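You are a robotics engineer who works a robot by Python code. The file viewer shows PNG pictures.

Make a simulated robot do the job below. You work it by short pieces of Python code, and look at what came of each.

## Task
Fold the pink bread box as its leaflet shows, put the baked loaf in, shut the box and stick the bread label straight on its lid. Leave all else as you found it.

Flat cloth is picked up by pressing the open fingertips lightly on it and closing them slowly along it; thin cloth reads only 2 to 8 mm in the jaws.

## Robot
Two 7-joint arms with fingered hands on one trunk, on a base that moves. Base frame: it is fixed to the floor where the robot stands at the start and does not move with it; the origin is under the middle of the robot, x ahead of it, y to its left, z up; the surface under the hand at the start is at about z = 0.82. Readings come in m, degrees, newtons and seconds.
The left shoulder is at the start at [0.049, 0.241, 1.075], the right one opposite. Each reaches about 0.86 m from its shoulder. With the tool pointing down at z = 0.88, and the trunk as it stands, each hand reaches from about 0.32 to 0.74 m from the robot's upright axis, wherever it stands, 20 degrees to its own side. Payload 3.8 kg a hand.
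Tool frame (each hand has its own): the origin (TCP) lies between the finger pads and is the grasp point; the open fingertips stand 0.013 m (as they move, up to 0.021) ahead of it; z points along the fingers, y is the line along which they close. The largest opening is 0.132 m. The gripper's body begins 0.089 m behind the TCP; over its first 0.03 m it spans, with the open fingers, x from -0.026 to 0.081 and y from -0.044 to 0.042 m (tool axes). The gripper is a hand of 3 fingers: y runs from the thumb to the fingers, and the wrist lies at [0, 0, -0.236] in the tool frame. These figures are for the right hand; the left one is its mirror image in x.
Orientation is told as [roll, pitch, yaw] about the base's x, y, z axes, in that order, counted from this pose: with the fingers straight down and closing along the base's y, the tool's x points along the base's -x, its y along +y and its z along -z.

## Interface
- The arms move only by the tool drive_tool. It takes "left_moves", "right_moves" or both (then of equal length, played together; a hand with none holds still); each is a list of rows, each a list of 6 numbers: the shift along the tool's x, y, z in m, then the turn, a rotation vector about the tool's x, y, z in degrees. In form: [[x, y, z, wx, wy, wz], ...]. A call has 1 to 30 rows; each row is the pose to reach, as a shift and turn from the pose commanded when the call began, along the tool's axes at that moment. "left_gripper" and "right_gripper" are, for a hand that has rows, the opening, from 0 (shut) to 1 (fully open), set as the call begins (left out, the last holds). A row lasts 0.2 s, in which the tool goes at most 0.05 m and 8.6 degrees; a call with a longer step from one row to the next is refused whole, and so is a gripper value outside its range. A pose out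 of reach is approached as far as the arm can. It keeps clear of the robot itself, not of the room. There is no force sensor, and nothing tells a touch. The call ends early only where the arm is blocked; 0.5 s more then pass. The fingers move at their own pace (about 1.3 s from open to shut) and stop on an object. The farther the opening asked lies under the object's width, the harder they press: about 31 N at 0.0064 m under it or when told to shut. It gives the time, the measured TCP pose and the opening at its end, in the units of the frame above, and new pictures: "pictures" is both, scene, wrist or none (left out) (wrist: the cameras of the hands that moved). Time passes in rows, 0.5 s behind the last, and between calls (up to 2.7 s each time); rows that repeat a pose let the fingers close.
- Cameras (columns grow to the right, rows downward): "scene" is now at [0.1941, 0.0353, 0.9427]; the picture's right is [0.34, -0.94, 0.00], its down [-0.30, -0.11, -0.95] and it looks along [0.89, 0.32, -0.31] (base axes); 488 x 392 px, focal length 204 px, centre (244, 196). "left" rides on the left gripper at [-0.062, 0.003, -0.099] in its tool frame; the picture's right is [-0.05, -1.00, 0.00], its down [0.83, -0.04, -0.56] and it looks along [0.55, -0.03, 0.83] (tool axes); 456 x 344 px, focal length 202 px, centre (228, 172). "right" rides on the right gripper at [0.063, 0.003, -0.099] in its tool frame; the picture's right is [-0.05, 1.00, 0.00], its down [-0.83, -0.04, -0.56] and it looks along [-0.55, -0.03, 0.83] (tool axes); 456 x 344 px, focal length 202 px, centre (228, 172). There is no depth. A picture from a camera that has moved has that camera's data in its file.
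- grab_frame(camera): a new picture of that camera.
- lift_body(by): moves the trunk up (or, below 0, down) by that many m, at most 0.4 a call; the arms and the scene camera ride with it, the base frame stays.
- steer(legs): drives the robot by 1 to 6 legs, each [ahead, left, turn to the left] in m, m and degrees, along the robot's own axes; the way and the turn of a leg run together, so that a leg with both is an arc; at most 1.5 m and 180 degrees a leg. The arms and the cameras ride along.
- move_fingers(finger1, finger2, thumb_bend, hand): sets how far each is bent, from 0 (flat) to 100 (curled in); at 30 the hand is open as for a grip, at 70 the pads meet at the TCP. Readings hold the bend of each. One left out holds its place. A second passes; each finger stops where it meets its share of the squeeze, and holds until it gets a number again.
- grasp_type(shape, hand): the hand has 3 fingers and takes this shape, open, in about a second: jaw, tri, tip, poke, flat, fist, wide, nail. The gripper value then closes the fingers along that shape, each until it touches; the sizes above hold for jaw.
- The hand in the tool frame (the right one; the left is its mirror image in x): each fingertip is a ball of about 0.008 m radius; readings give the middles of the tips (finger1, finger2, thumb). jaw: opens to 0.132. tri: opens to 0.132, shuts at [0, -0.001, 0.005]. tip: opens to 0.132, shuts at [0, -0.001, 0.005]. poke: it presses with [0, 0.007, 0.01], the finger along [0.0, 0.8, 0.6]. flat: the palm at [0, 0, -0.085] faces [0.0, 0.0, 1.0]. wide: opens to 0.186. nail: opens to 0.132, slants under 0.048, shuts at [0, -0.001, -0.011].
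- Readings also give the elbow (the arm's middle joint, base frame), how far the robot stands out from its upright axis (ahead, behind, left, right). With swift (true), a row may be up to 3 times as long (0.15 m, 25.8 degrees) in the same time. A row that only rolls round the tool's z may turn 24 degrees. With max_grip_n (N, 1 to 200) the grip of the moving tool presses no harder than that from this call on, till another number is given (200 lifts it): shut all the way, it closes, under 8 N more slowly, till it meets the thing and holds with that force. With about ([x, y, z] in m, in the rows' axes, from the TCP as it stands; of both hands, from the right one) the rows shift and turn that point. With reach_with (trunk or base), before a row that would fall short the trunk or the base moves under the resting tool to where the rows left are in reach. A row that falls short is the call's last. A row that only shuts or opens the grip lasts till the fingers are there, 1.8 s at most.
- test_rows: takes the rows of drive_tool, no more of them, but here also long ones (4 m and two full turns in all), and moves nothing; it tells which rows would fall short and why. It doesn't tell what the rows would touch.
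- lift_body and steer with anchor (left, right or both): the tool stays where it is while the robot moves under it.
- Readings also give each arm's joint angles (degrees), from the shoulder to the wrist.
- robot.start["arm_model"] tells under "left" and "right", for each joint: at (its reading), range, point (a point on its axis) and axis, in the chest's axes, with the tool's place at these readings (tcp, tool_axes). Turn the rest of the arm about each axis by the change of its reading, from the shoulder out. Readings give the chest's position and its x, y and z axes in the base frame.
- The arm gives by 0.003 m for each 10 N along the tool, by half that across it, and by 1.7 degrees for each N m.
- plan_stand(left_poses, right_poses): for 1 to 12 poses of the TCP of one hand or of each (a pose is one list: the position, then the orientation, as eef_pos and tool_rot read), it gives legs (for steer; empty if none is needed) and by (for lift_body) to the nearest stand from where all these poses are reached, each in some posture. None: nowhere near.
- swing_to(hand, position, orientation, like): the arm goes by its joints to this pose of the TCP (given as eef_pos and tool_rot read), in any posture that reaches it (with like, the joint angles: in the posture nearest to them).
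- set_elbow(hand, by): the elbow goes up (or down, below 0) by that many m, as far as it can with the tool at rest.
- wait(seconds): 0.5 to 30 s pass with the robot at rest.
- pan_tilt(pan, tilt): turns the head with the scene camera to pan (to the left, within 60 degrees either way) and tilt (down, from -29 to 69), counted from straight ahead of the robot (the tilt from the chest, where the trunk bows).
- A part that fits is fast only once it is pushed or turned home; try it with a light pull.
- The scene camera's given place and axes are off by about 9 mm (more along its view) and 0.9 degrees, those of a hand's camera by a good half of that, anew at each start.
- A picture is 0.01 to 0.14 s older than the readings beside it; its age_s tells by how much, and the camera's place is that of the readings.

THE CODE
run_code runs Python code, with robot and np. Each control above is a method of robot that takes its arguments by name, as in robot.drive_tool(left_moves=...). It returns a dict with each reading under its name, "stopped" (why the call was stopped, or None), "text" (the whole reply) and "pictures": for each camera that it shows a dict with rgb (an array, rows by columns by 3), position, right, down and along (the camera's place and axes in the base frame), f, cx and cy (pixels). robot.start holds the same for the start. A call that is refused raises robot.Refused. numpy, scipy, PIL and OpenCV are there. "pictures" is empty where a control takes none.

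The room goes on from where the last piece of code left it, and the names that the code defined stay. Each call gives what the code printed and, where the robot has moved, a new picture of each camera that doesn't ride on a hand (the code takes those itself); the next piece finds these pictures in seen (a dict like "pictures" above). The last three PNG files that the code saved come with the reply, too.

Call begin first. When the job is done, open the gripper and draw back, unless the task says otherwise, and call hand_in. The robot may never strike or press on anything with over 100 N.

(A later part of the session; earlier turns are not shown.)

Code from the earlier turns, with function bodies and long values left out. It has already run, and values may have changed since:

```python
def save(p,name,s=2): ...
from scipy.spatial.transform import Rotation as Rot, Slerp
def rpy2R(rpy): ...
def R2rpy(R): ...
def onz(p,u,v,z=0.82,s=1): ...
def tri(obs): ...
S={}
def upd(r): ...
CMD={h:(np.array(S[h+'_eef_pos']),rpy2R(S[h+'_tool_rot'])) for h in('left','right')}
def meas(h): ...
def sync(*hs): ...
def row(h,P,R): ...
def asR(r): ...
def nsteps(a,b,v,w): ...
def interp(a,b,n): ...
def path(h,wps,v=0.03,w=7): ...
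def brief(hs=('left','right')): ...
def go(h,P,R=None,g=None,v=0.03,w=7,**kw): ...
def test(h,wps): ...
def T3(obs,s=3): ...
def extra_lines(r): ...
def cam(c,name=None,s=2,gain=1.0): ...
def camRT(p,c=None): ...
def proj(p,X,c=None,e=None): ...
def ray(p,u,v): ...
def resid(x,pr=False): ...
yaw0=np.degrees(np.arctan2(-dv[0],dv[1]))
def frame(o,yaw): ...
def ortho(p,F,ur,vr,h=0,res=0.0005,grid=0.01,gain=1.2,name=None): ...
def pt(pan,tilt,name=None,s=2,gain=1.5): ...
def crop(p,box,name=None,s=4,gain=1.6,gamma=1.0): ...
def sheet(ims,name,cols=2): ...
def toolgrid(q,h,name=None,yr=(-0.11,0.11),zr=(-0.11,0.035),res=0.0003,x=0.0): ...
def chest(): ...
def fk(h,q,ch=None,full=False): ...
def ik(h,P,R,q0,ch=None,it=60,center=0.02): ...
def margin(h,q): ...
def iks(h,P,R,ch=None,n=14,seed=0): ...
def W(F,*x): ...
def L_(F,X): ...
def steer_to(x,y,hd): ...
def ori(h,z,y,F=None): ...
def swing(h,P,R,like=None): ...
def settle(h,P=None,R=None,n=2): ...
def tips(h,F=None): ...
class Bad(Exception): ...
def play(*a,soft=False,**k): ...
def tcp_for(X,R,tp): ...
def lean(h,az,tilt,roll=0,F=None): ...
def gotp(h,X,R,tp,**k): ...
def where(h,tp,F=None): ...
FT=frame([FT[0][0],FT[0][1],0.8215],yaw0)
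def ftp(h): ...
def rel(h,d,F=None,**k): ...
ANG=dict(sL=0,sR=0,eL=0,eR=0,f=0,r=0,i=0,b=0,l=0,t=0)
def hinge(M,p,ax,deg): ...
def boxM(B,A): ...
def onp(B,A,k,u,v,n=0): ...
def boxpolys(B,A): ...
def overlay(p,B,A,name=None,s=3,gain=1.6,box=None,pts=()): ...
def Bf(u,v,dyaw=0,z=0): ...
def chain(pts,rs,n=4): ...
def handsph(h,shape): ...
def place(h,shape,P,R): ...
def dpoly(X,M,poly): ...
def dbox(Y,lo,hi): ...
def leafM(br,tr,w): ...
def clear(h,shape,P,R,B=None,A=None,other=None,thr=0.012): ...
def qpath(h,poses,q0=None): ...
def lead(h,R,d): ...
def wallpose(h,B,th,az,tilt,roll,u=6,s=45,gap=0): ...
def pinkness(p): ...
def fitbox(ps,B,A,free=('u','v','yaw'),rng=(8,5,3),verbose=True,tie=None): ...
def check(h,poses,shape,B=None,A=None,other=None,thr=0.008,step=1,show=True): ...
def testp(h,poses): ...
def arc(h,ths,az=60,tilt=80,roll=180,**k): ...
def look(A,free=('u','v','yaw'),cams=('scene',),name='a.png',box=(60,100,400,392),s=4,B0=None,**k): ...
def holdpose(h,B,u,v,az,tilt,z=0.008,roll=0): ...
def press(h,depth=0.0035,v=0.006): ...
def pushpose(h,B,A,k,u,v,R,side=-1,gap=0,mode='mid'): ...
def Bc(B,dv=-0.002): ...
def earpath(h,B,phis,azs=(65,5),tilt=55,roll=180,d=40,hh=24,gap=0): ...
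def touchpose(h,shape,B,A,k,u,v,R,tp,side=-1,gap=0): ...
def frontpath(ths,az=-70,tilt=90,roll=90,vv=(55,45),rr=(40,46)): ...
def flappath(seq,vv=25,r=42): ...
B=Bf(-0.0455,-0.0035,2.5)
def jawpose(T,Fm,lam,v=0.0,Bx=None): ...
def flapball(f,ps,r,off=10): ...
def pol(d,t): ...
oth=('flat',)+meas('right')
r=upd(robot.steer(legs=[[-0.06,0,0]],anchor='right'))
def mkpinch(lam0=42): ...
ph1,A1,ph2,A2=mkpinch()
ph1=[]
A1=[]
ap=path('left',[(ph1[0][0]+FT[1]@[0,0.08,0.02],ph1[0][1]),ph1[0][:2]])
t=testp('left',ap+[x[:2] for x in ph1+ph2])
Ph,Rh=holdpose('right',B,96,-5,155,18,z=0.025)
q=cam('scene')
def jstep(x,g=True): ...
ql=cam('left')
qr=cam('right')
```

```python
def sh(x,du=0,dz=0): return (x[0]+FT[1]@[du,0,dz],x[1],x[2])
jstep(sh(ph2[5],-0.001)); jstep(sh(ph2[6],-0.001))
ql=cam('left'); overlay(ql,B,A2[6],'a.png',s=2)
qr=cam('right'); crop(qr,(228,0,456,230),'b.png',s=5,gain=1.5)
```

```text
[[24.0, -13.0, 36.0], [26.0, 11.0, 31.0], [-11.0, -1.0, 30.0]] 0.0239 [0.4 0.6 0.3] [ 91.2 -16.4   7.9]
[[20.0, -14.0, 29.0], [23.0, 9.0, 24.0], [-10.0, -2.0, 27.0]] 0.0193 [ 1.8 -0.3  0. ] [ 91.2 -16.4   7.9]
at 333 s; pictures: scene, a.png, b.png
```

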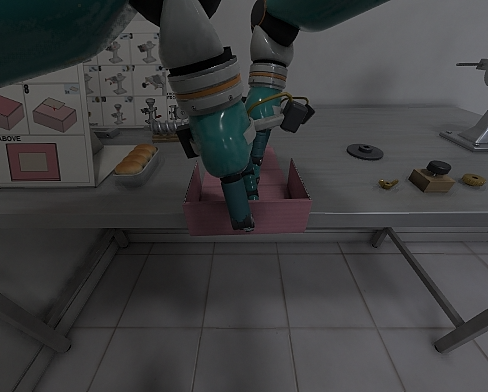

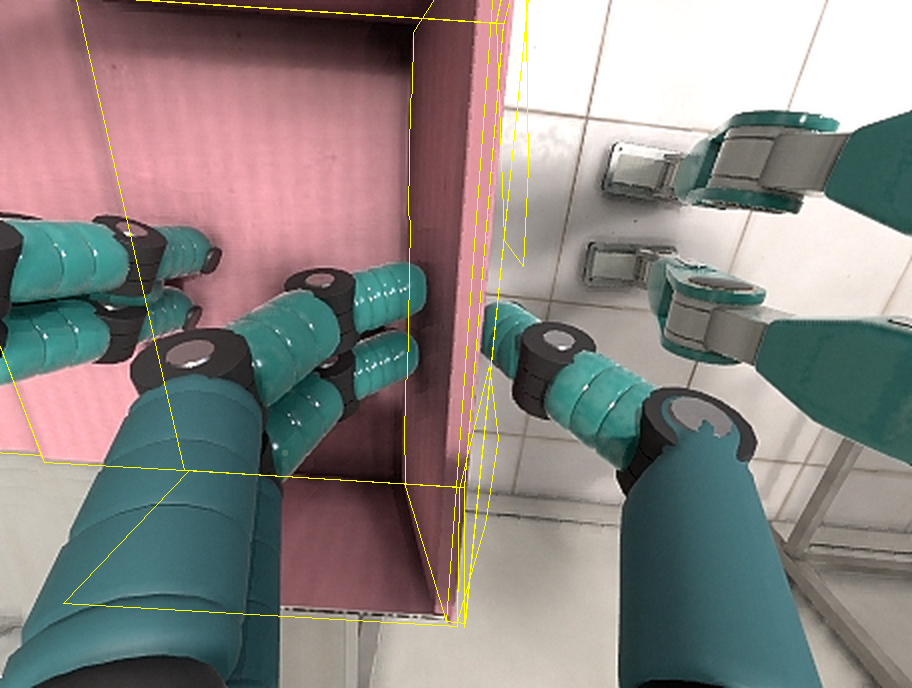

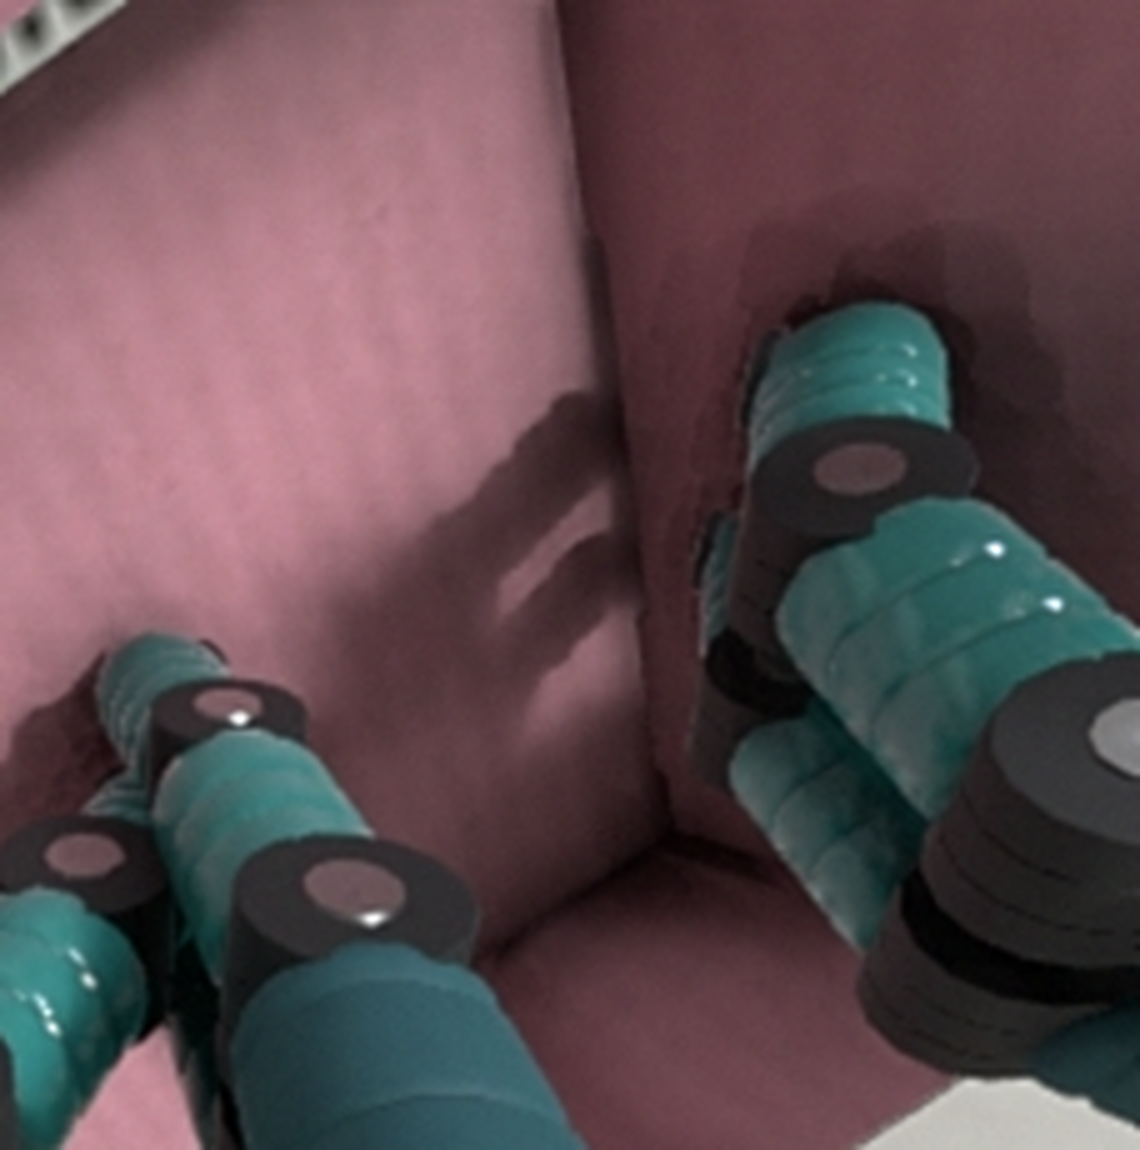

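```python
x=jawpose((-14,24),(15.5,23),8); jstep(x)
x=jawpose((-13.5,23),(10.5,22),5); play(L=path('left',[x[:2]],0.002,2)+[x[:2]]*3,lg=0.0,max_grip_n=15)
print(np.round(tips('left',B)*1000,1).tolist(),S['left_finger_gap'],np.round(tips('right',B)[0]*1000,1))
ANG.update(f=90,r=90,i=90,eL=90,eR=90,sL=90,sR=90)
ql=cam('left'); overlay(ql,B,ANG,'a.png',s=2)
qr=cam('right'); crop(qr,(228,0,456,230),'b.png',s=5,gain=1.5)
```

```text
[[16.0, -14.0, 28.0], [19.0, 10.0, 24.0], [-9.0, -2.0, 28.0]] 0.018 [ 2.4 -0.1  2.2] [ 90.7 -16.3   7.7]
left [0.1777, -0.0252, 0.8492] [-2.2, -5.5, -81.4] gap 0.0178 err [2.4 0.1 0.7] elb [0.0554, 0.2641, 1.0396] q [66.8, 26.5, -56.4, 97.4, 66.6, -96.3, 78.3]
[[14.5, -13.3, 24.9], [16.6, 9.9, 21.9], [-11.6, -2.3, 25.4]] 0.0178 [ 91.1 -16.2   8. ]
at 335 s; pictures: scene, a.png, b.png
```

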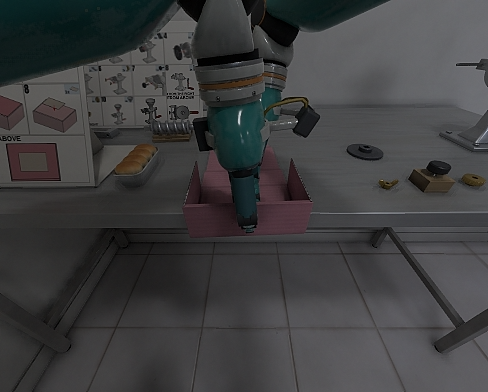

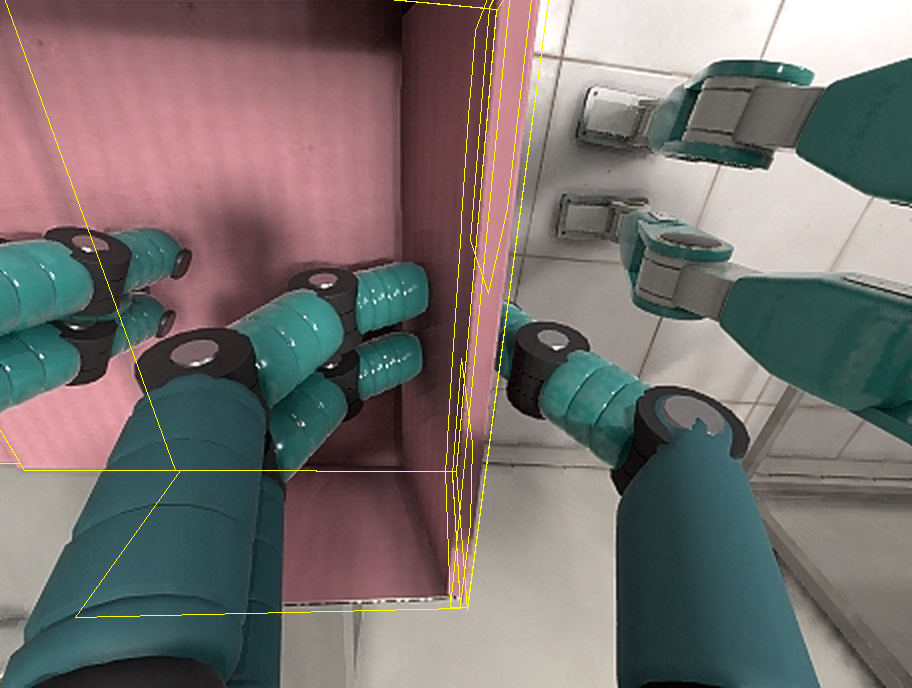

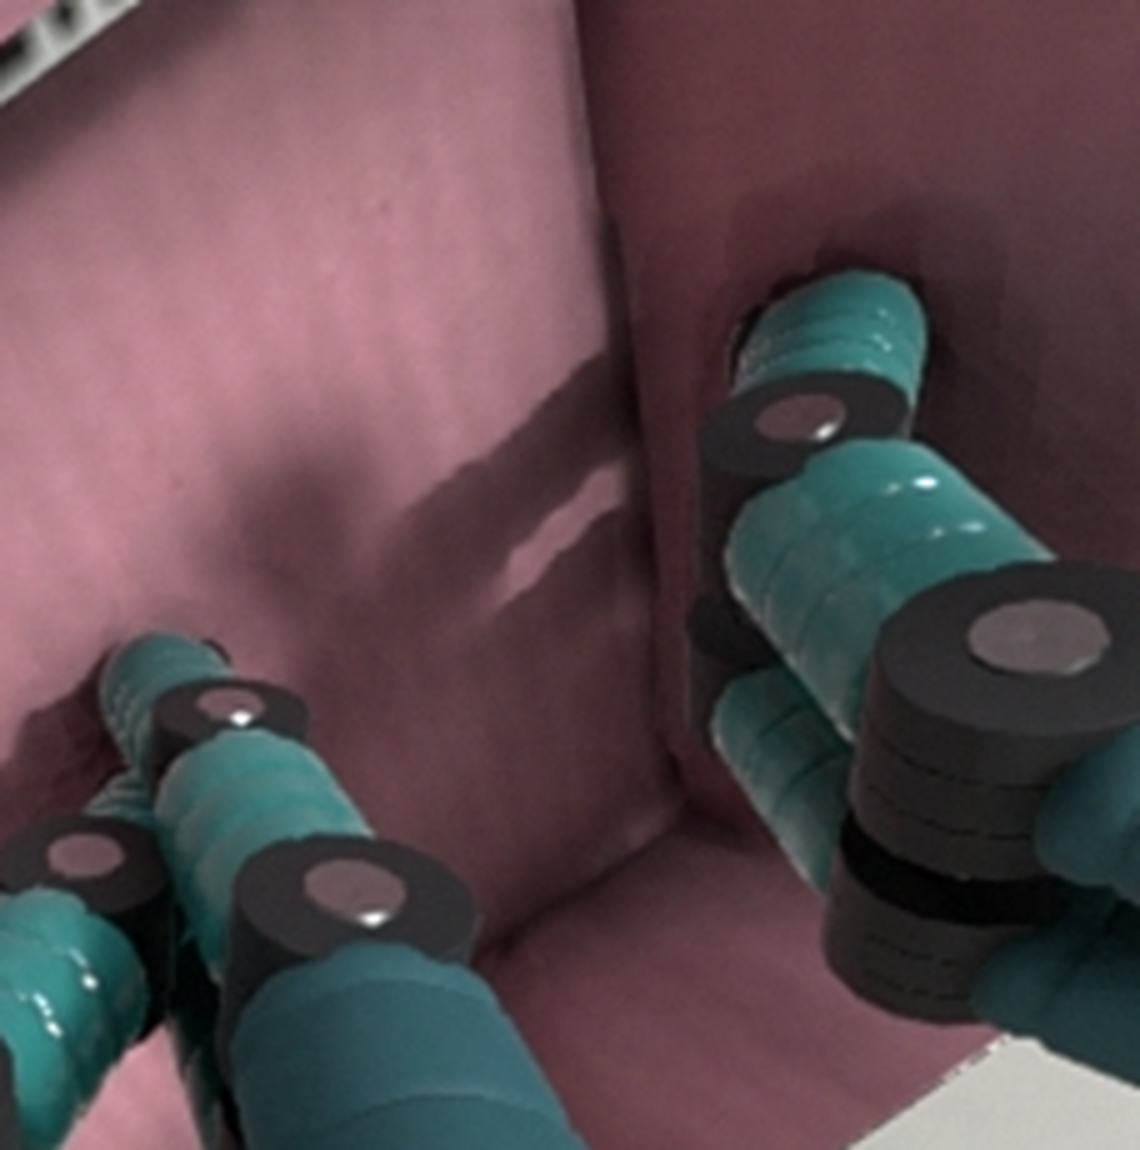

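```python
for uv in((655,600),(600,160),(575,20)): print(L_(B,onz(qr,228+uv[0]/5,uv[1]/5,0.8215))*1000)
for uv in((401,100),(401,230),(402,440)): print(L_(B,onz(ql,uv[0]/2,uv[1]/2,0.8215))*1000)
print(S['left_bend'],S['left_fingertips'])
play(L=[CMD['left']]*5,lg=0.0,max_grip_n=25)
print(np.round(tips('left',B)*1000,1).tolist(),S['left_finger_gap'],S['left_bend'],np.round(tips('right',B)[0]*1000,1))
ql=cam('left'); overlay(ql,B,ANG,'a.png',s=2)
qr=cam('right'); crop(qr,(228,0,456,230),'b.png',s=5,gain=1.5)
```

```text
[17.4983 26.7418  0.    ]
[ 17.9933 -36.2553   0.    ]
[ 18.9653 -50.6616   0.    ]
[ 19.2964 -59.5235   0.    ]
[ 19.3894 -24.0373   0.    ]
[19.189  62.9905  0.    ]
[68.0, 66.0, 65.0] [[-0.0113, 0.013, 0.0034], [0.0121, 0.0154, 0.0041], [-0.0001, -0.013, 0.0028]]
left [0.1776, -0.0252, 0.8493] [-2.0, -5.6, -81.4] gap 0.0168 err [2.3 0.1 0.8] elb [0.0554, 0.2641, 1.0396] q [66.8, 26.5, -56.4, 97.5, 66.6, -96.3, 78.4]
[[14.4, -13.3, 25.1], [15.9, 10.4, 22.6], [-11.4, -2.8, 27.2]] 0.0168 [68.0, 67.0, 66.0] [ 91.2 -16.2   7.9]
at 336 s; pictures: scene, a.png, b.png
```

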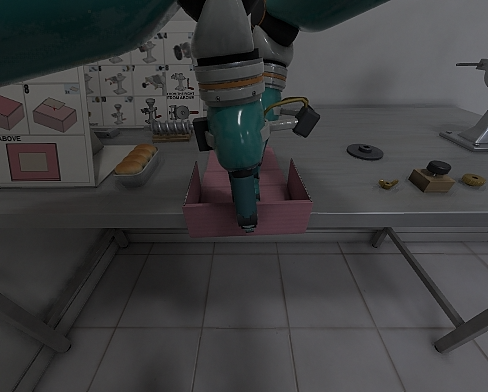

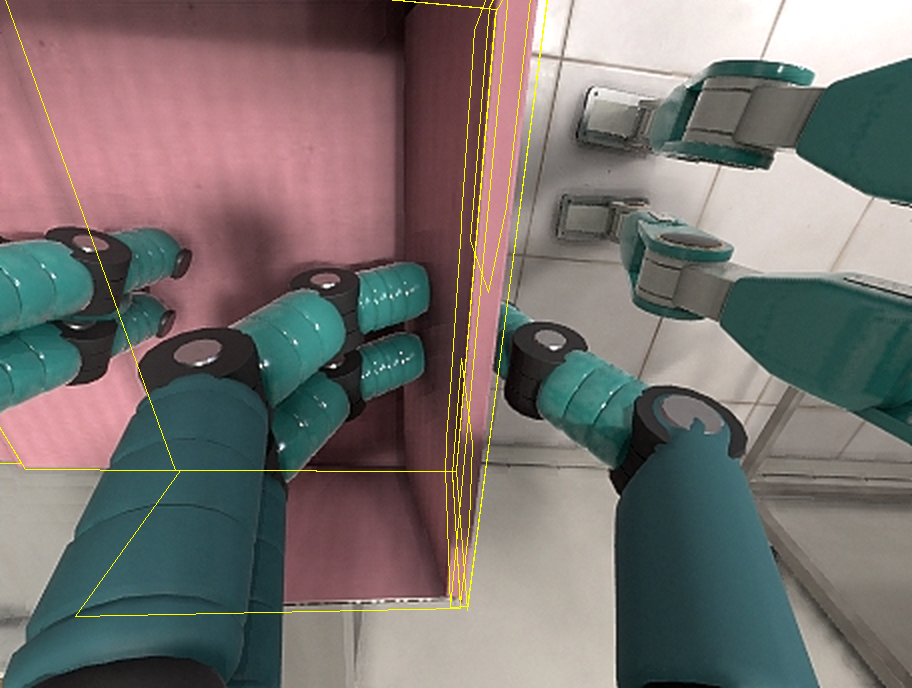

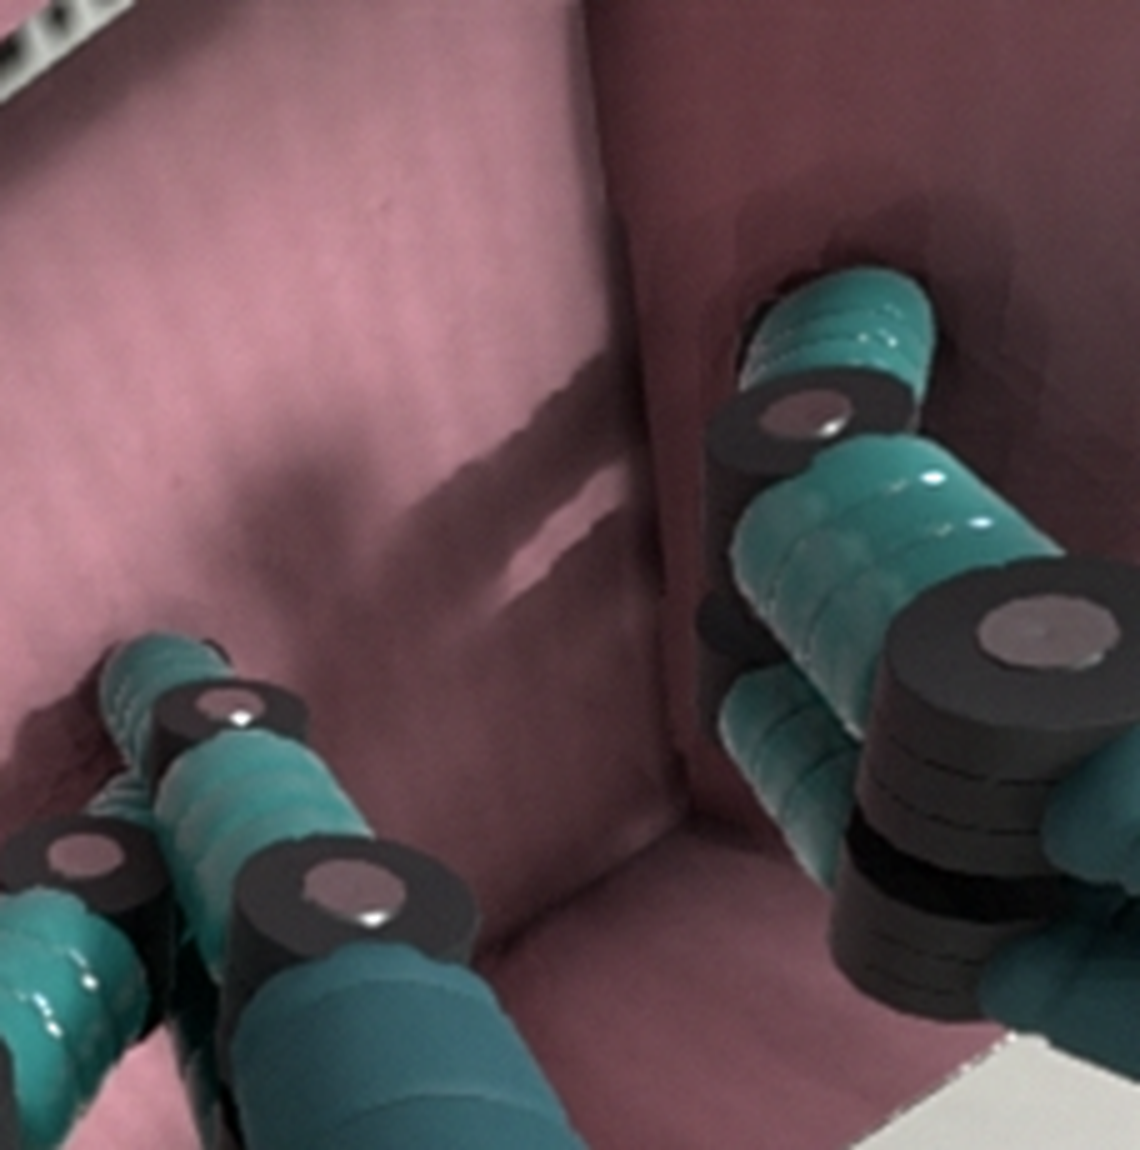

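```python
def rot_about(h,X,axis,deg):
    P,R=CMD[h]; Q=Rot.from_rotvec(FT[1]@np.array(axis,float)*np.radians(deg)).as_matrix(); return (X+Q@(P-X),Q@R)
def status():
    print(np.round(tips('left',B)*1000,1).tolist(),'gap',S['left_finger_gap'],S['left_bend'],'err',np.round((meas('left')[0]-CMD['left'][0])*1000,1),np.round(tips('right',B)[0]*1000,1))
play(L=[CMD['left']]*3,lg=0.0,max_grip_n=14,quiet=True); status()
Xth=tips('left')[2]
for k in range(3):
    x=rot_about('left',Xth,(0,-1,0),4); play(L=path('left',[x],0.002,2),quiet=True); status()
ql=cam('left'); overlay(ql,None,ANG,'a.png',s=3,gain=1.1)
qr=cam('right'); crop(qr,(228,0,456,230),'b.png',s=5,gain=1.5)
```

```text
[[14.3, -13.3, 24.9], [15.7, 10.4, 22.5], [-13.2, -1.9, 25.6]] gap 0.0168 [68.0, 67.0, 66.0] err [2.2 0.1 0.7] [ 91.2 -16.2   8.2]
[[14.3, -14.7, 26.0], [15.9, 9.0, 23.2], [-11.8, -3.3, 25.2]] gap 0.0156 [67.0, 66.0, 66.0] err [ 2.3 -0.9  0.9] [ 91.2 -16.2   8. ]
[[13.8, -14.7, 27.7], [15.0, 10.2, 24.9], [-12.8, -1.9, 25.1]] gap 0.0154 [67.0, 66.0, 66.0] err [1.  0.2 0.8] [ 90.6 -15.3   8.1]
[[13.4, -14.5, 28.5], [14.7, 10.3, 25.8], [-13.5, -0.9, 25.0]] gap 0.016 [67.0, 66.0, 66.0] err [ 0.7  0.3 -0.2] [ 92.3 -15.6   8.1]
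at 339 s; pictures: scene, a.png, b.png
```

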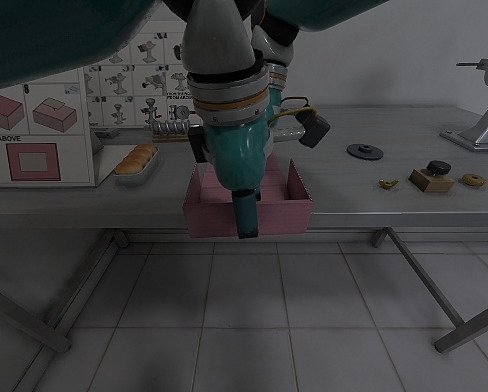

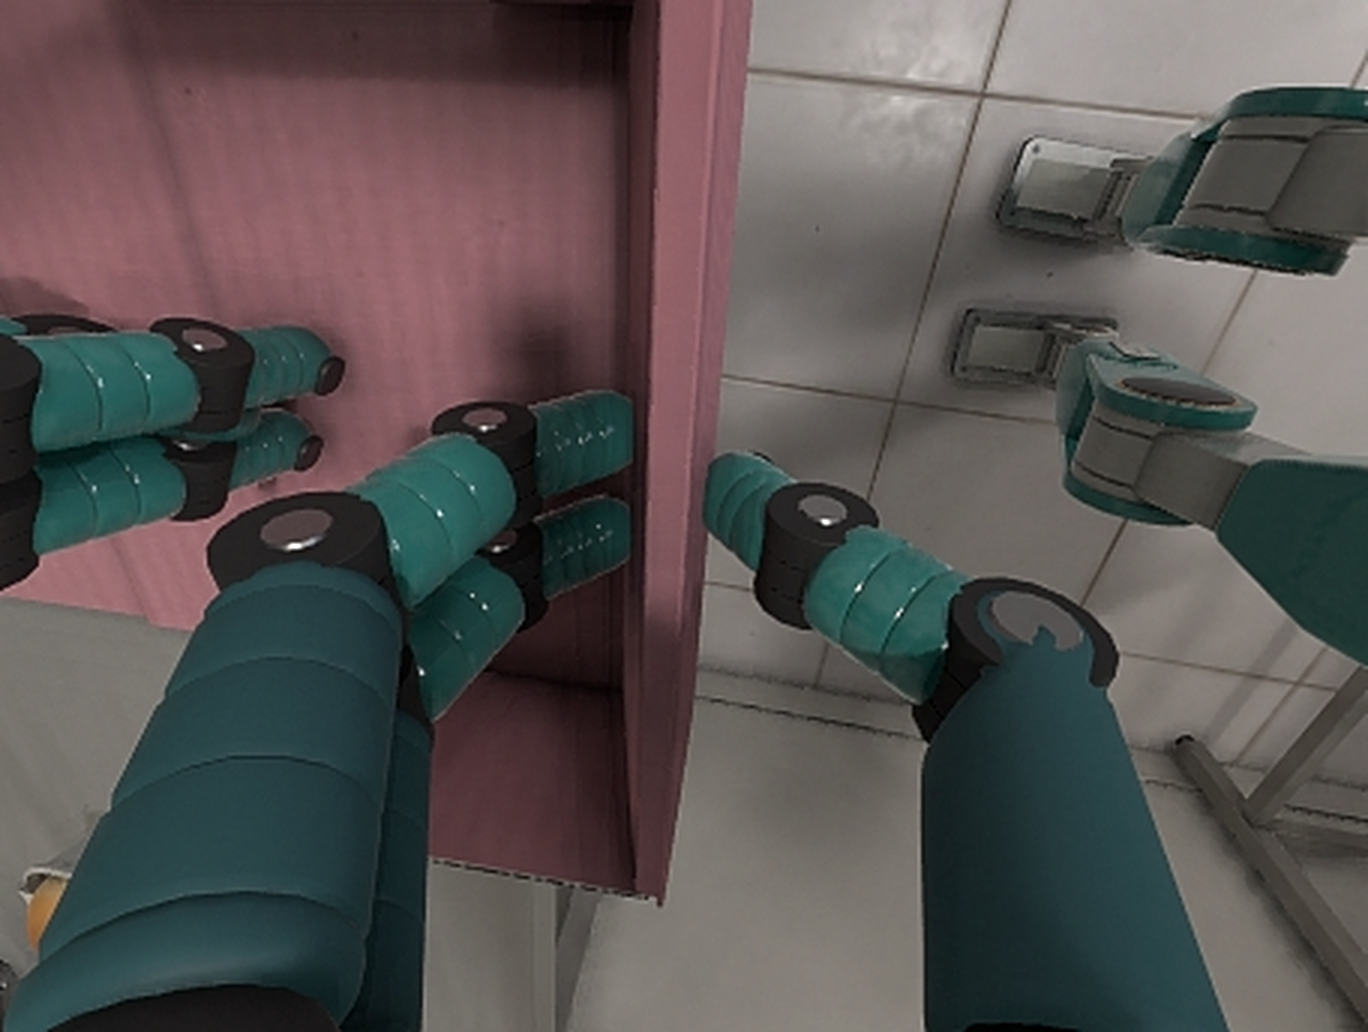

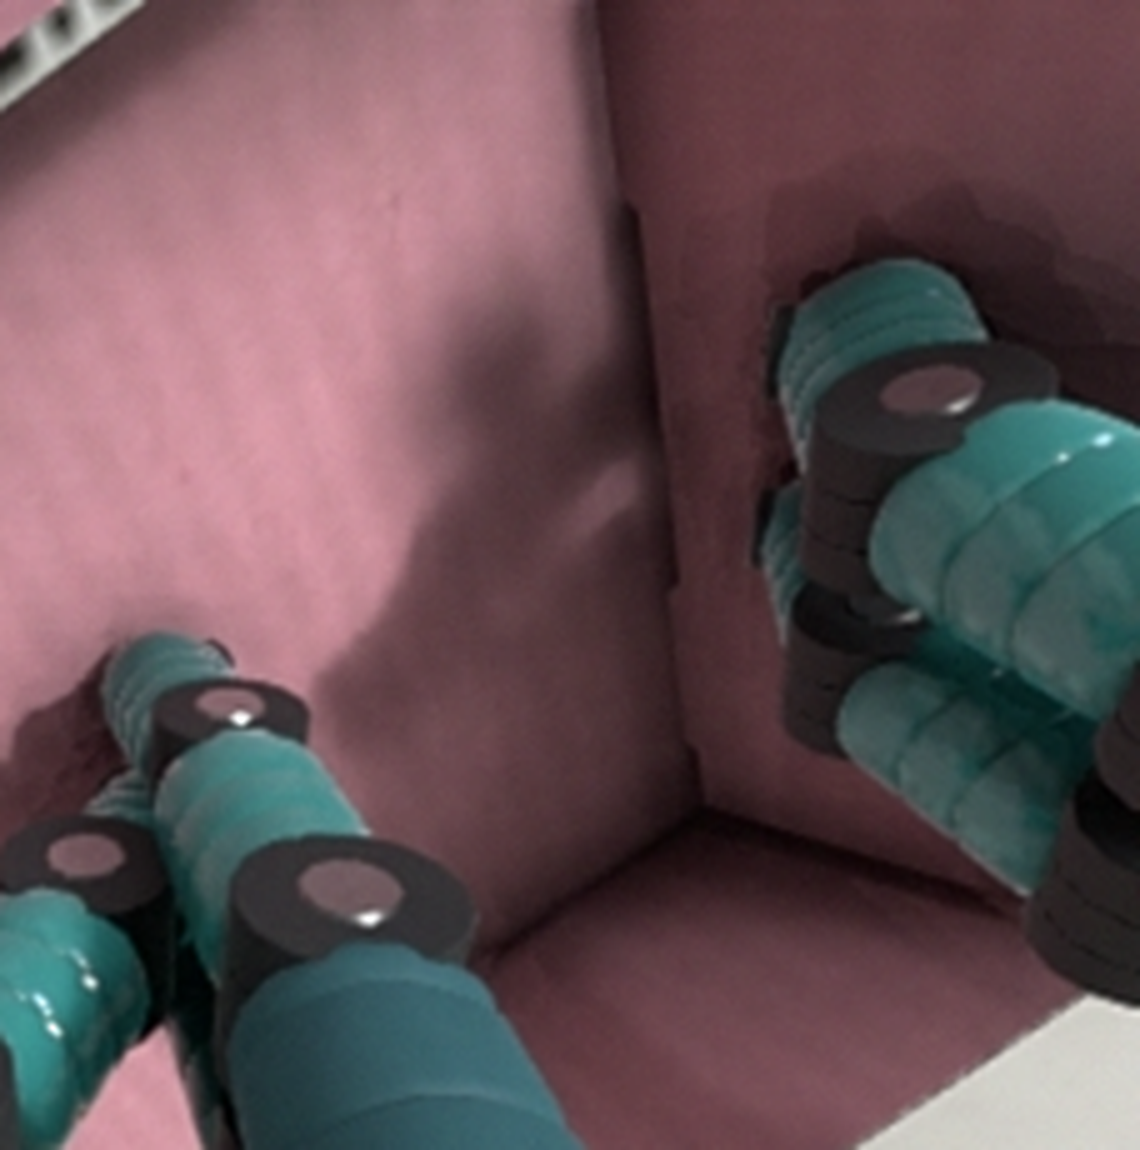

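```python
def tabpos(qr):
    return None
play(L=[CMD['left']]*2,lg=0.024/0.132,quiet=True); status()
qr=cam('right'); crop(qr,(228,0,456,230),'a.png',s=4,gain=1.5)
x=jawpose((-16,14.5),(24,14.5),0); play(L=path('left',[x[:2]],0.003,3),quiet=True); status()
play(L=[CMD['left']]*4,lg=0.0,max_grip_n=30,quiet=True); status()
qr=cam('right'); crop(qr,(228,0,456,230),'b.png',s=4,gain=1.5)
ql=cam('left'); overlay(ql,None,ANG,'c.png',s=2,gain=1.1)
```

```text
[[17.2, -14.4, 28.5], [18.8, 8.9, 26.8], [-16.6, -3.1, 24.5]] gap 0.0228 [64.0, 64.0, 64.0] err [ 0.7 -0.8 -0.2] [ 92.2 -15.5   7.9]
[[23.7, -14.5, 15.4], [22.7, 9.9, 14.8], [-12.6, -1.9, 17.0]] gap 0.0243 [65.0, 64.0, 63.0] err [1.1 0.4 1.2] [ 92.6 -16.2   8. ]
[[12.6, -14.8, 17.1], [11.7, 8.4, 17.2], [-5.3, -2.9, 19.6]] gap 0.0143 [71.0, 71.0, 66.0] err [-0.  -1.1  0.5] [ 93.2 -16.5   8.3]
at 343 s; pictures: scene, a.png, b.png, c.png
```

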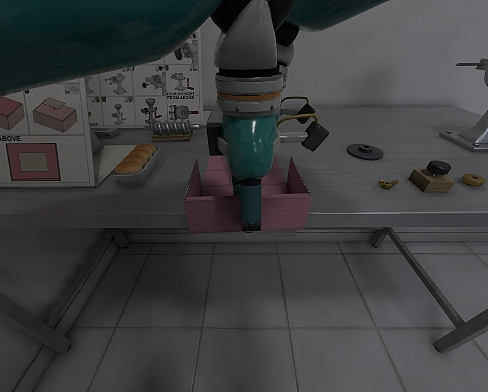

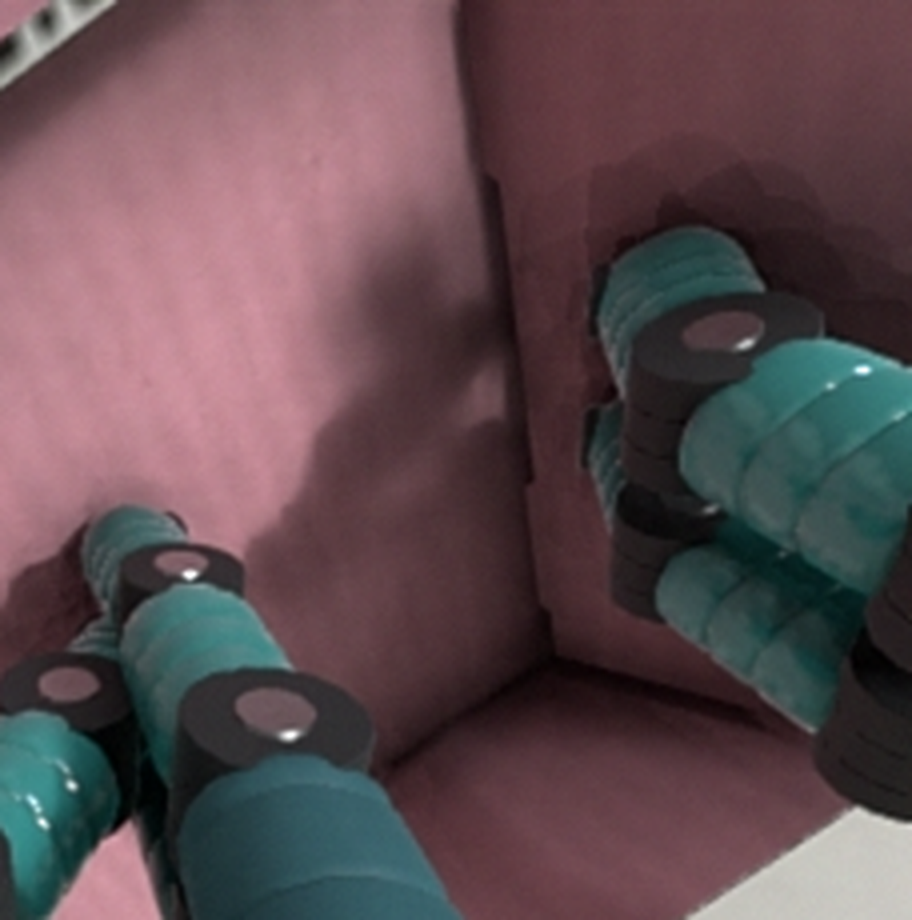

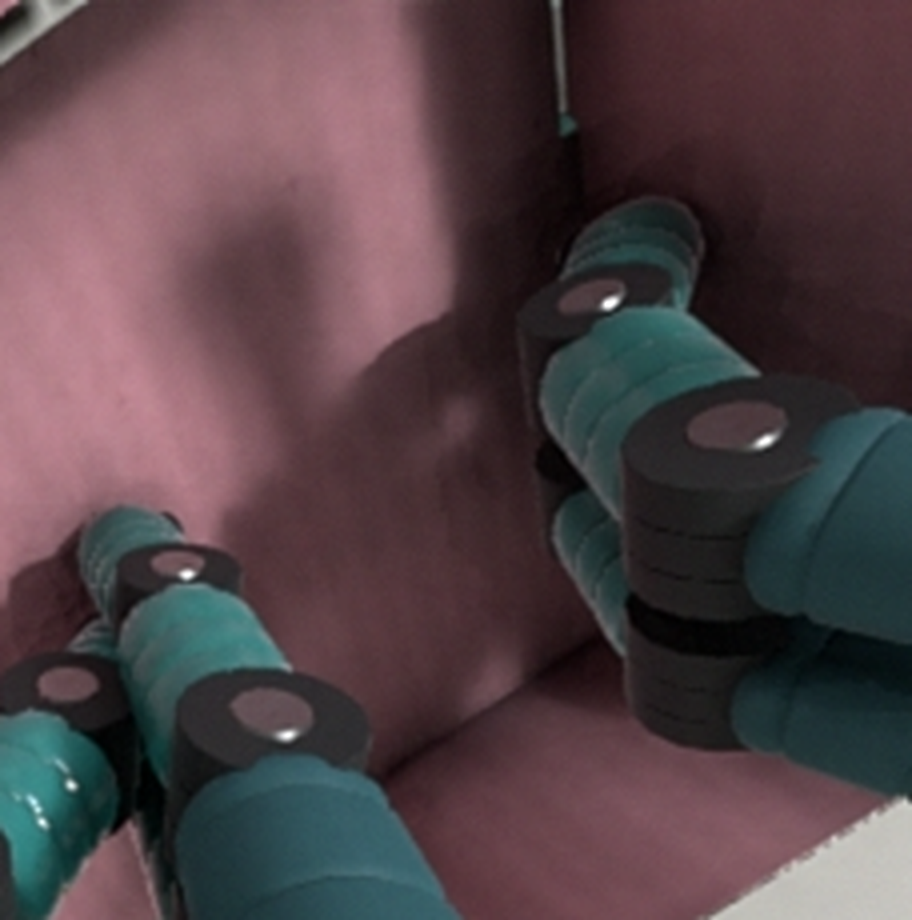

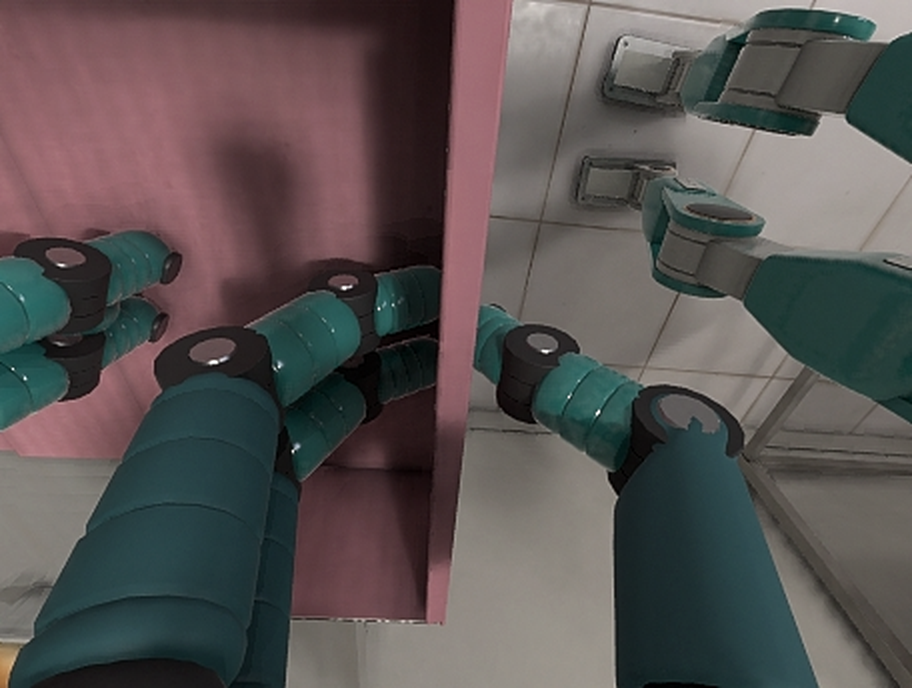

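```python
play(L=[CMD['left']]*4,lg=0.3,max_grip_n=15,quiet=True); status()
rel('left',[0,0,0.085],v=0.012); 
ql=cam('left'); overlay(ql,None,ANG,'a.png',s=2,gain=1.1)
rel('left',[-0.0,0.13,0.02])
qr=cam('right'); crop(qr,(228,0,456,230),'b.png',s=4,gain=1.5)
B,A=look(ANG,('u','v','yaw','f','sL','sR'),box=(130,100,360,280),s=5,name='c.png',B0=Bf(-0.041,-0.0035,2.5))
```

```text
[[31.5, -14.2, 13.1], [31.6, 9.4, 13.8], [-24.9, -3.3, 14.6]] gap 0.0394 [59.0, 59.0, 58.0] err [ 0.1 -0.5 -0.3] [ 92.9 -16.4   8. ]
left [0.1809, -0.024, 0.9224] [-0.2, 0.1, -81.6] gap 0.0394 err [ 0.3  1.  -3.1] elb [0.0856, 0.2566, 1.1137] q [80.2, 28.5, -60.3, 98.5, 77.2, -100.4, 84.9]
left [0.1694, 0.1036, 0.9422] [-0.2, -0.3, -81.7] gap 0.0394 err [ 1.4 -0.8 -3.3] elb [0.0321, 0.3684, 1.1423] q [76.0, 51.0, -57.7, 111.8, 84.1, -97.7, 77.1]
fit {'u': -42.1, 'v': -3.4, 'yaw': 2.2, 'f': 88.6, 'sL': 91.5, 'sR': 91.7} med 0.29 {'floor': 34, 'sL': 30, 'eL': 20, 'f': 54, 'r': 2, 'b': 9, 'l': 48, 't': 24, 'sR': 34, 'eR': 18}
at 348 s; pictures: scene, a.png, b.png, c.png
```

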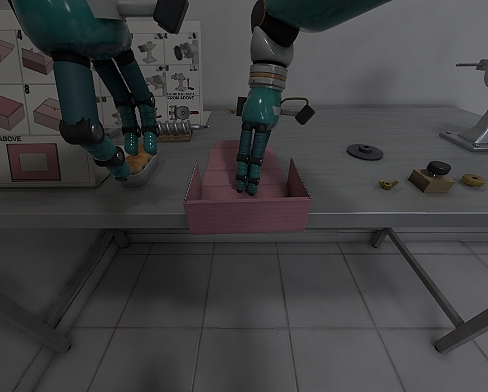

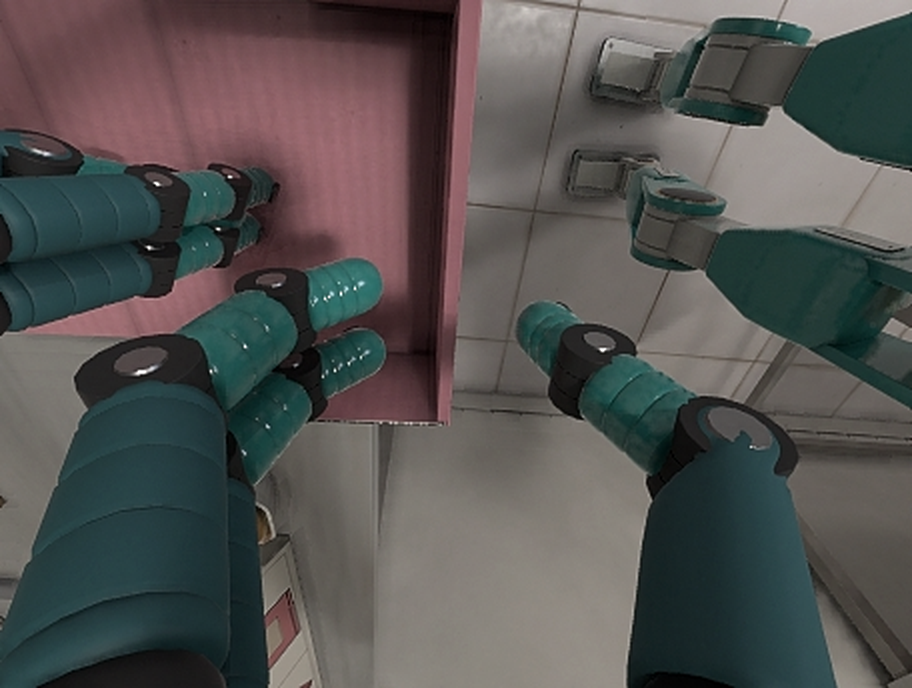

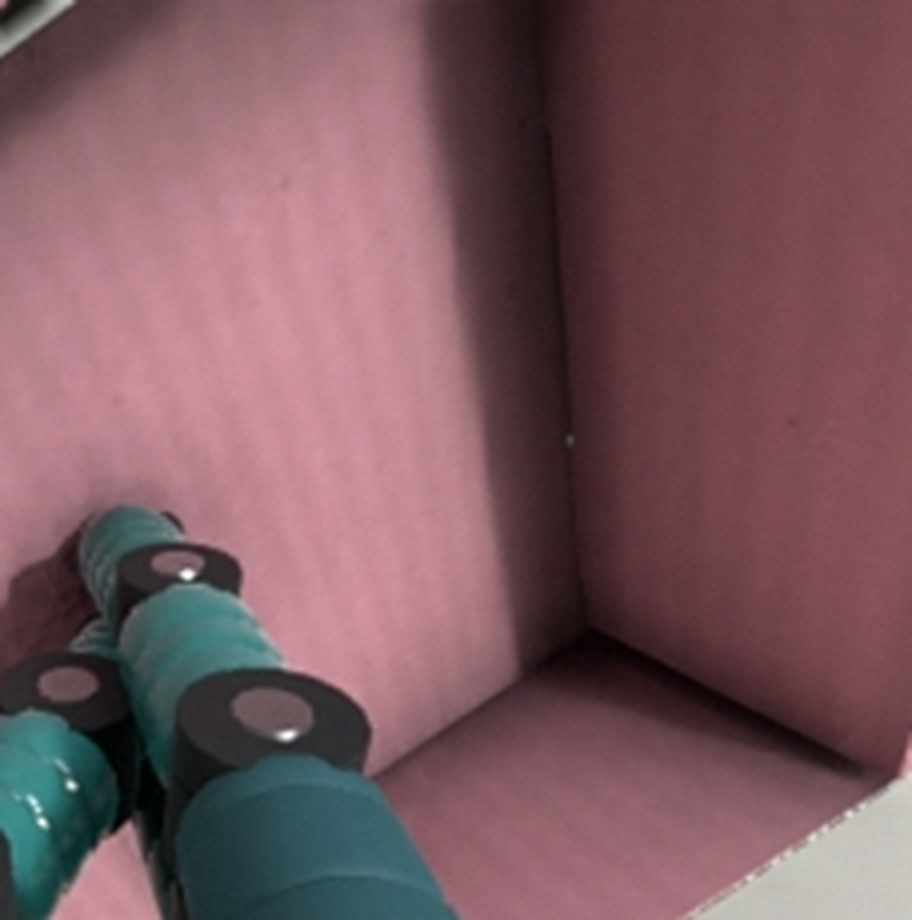

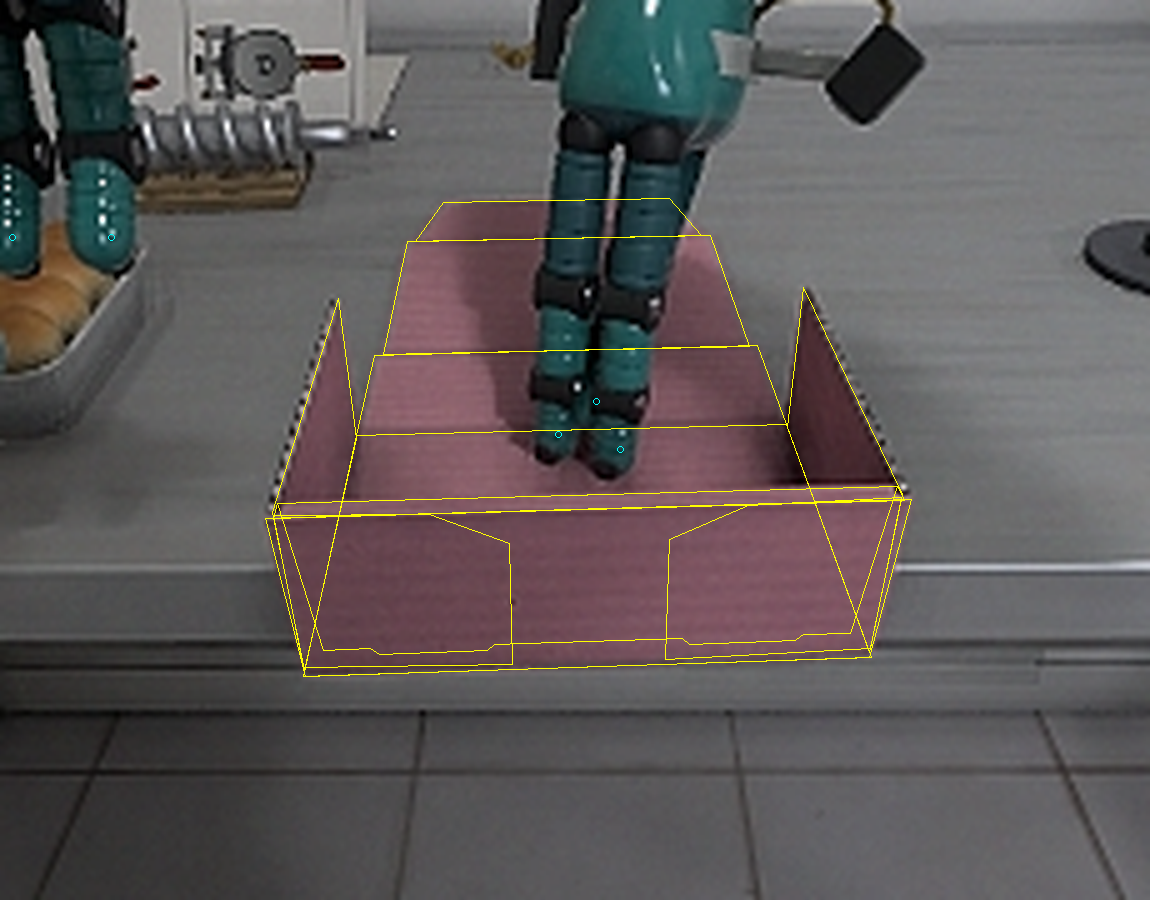

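```python
ANG.update(f=89,sL=91.5,sR=91.5)
rel('right',[0,0,0.02],v=0.007,quiet=True); rel('right',[-0.02,0,0.07],quiet=True)
go('left',W(FT,-0.08,0.17,0.12),None,quiet=True)
st=W(FT,-0.385,0,0); steer_to(st[0],st[1],yaw0)
upd(robot.grasp_type(shape='flat',hand='left')); print(S['left_bend'],S['left_fingertips'])
q=pt(0,38)
B,A=look(ANG,('u','v','yaw'),box=(100,80,400,320),s=4,name='a.png')
def swung(B,th):
    X=W(B,0.114,0,0); Q=Rot.from_rotvec(B[1][:,1]*np.radians(th)).as_matrix(); return (X+Q@(B[0]-X),Q@B[1])
Ph,Rh=holdpose('right',B,148,-5,150,24)
print([(np.round(o[0]).tolist(),round(o[1])) for o in iks('right',Ph,Rh)][:2])
def swingpath(ths):
    o=[]
    for th in ths:
        R=lean('left',-54,np.interp(th,[0,70],[100,88]),88); tp=lead('left',R,(0.5,0,1))
        o.append(touchpose('left','flat',swung(Bc(B),th),dict(ANG,b=th),'floor',np.interp(th,[0,40],[12,16]),np.interp(th,[0,40],[50,30]),R,tp))
    return o
ths=np.arange(-8,73,4); pa=swingpath(ths)
for th,(P,R) in list(zip(ths,pa))[::3]+[(72,pa[-1])]: print(th,clear('left','flat',P,R,swung(B,th),dict(ANG,b=th),('flat',Ph,Rh),0.012),clear('right','flat',Ph,Rh,swung(B,th),dict(ANG,b=th),None,0.02))
```

```text
[-0.1632, -0.0518, 5.6] None []
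[57.0, 57.0, 16.0] [[-0.0122, 0.0218, 0.016], [0.0114, 0.0216, 0.016], [0.0005, 0.0208, 0.0016]]
fit {'u': -41.2, 'v': -2.6, 'yaw': 2.1} med 0.26 {'floor': 33, 'sL': 29, 'eL': 10, 'f': 54, 'r': 2, 'b': 14, 'l': 48, 't': 35, 'sR': 31, 'eR': 9}
[([91.0, 17.0, -93.0, 34.0, -56.0, 83.0, 60.0], 32), ([84.0, 15.0, -69.0, 34.0, 100.0, -90.0, -117.0], 25)]
-8 ['floor/f2m -0', 'sL/f2m 10', 'eL/f2m 2', 'f/f2m 1', 'i/f2d 4'] ['table/f1tip 1', 'b/f1tip -0', 'l/f2tip 12']
4 ['floor/f2tip 0', 'eL/f2d 5', 'f/f2m 5', 'i/f2d 5'] ['table/f1tip 1', 'b/f1tip -0', 'l/f2tip 12']
16 ['floor/f2tip 0', 'eL/f2d 8', 'f/f2d 8', 'i/f2d 7'] ['table/f1tip 1', 'b/f1tip -0', 'l/f2tip 12']
28 ['floor/f2tip 0', 'eL/f2d 10', 'f/f2d 11', 'i/f2d 9'] ['table/f1tip 1', 'b/f1tip -0', 'l/f2tip 12']
40 ['floor/f2tip 0', 'i/f2d 11'] ['table/f1tip 1', 'b/f2tip -0', 'l/f2tip 12']
52 ['floor/f2tip 0', 'i/f2tip 11'] ['table/f1tip 1', 'b/f1tip -0', 'l/f2tip 12']
64 ['floor/f2tip 0', 'i/f2tip 11'] ['table/f1tip 1', 'b/f2tip -0', 'l/f2tip 12']
72 ['table/cam 10', 'floor/f2tip 0', 'sL/thm 11', 'i/f2tip 11'] ['table/f1tip 1', 'sR/cam 16', 'b/f2tip -0', 'l/f2tip 12']
at 354 s; pictures: scene, a.png
```

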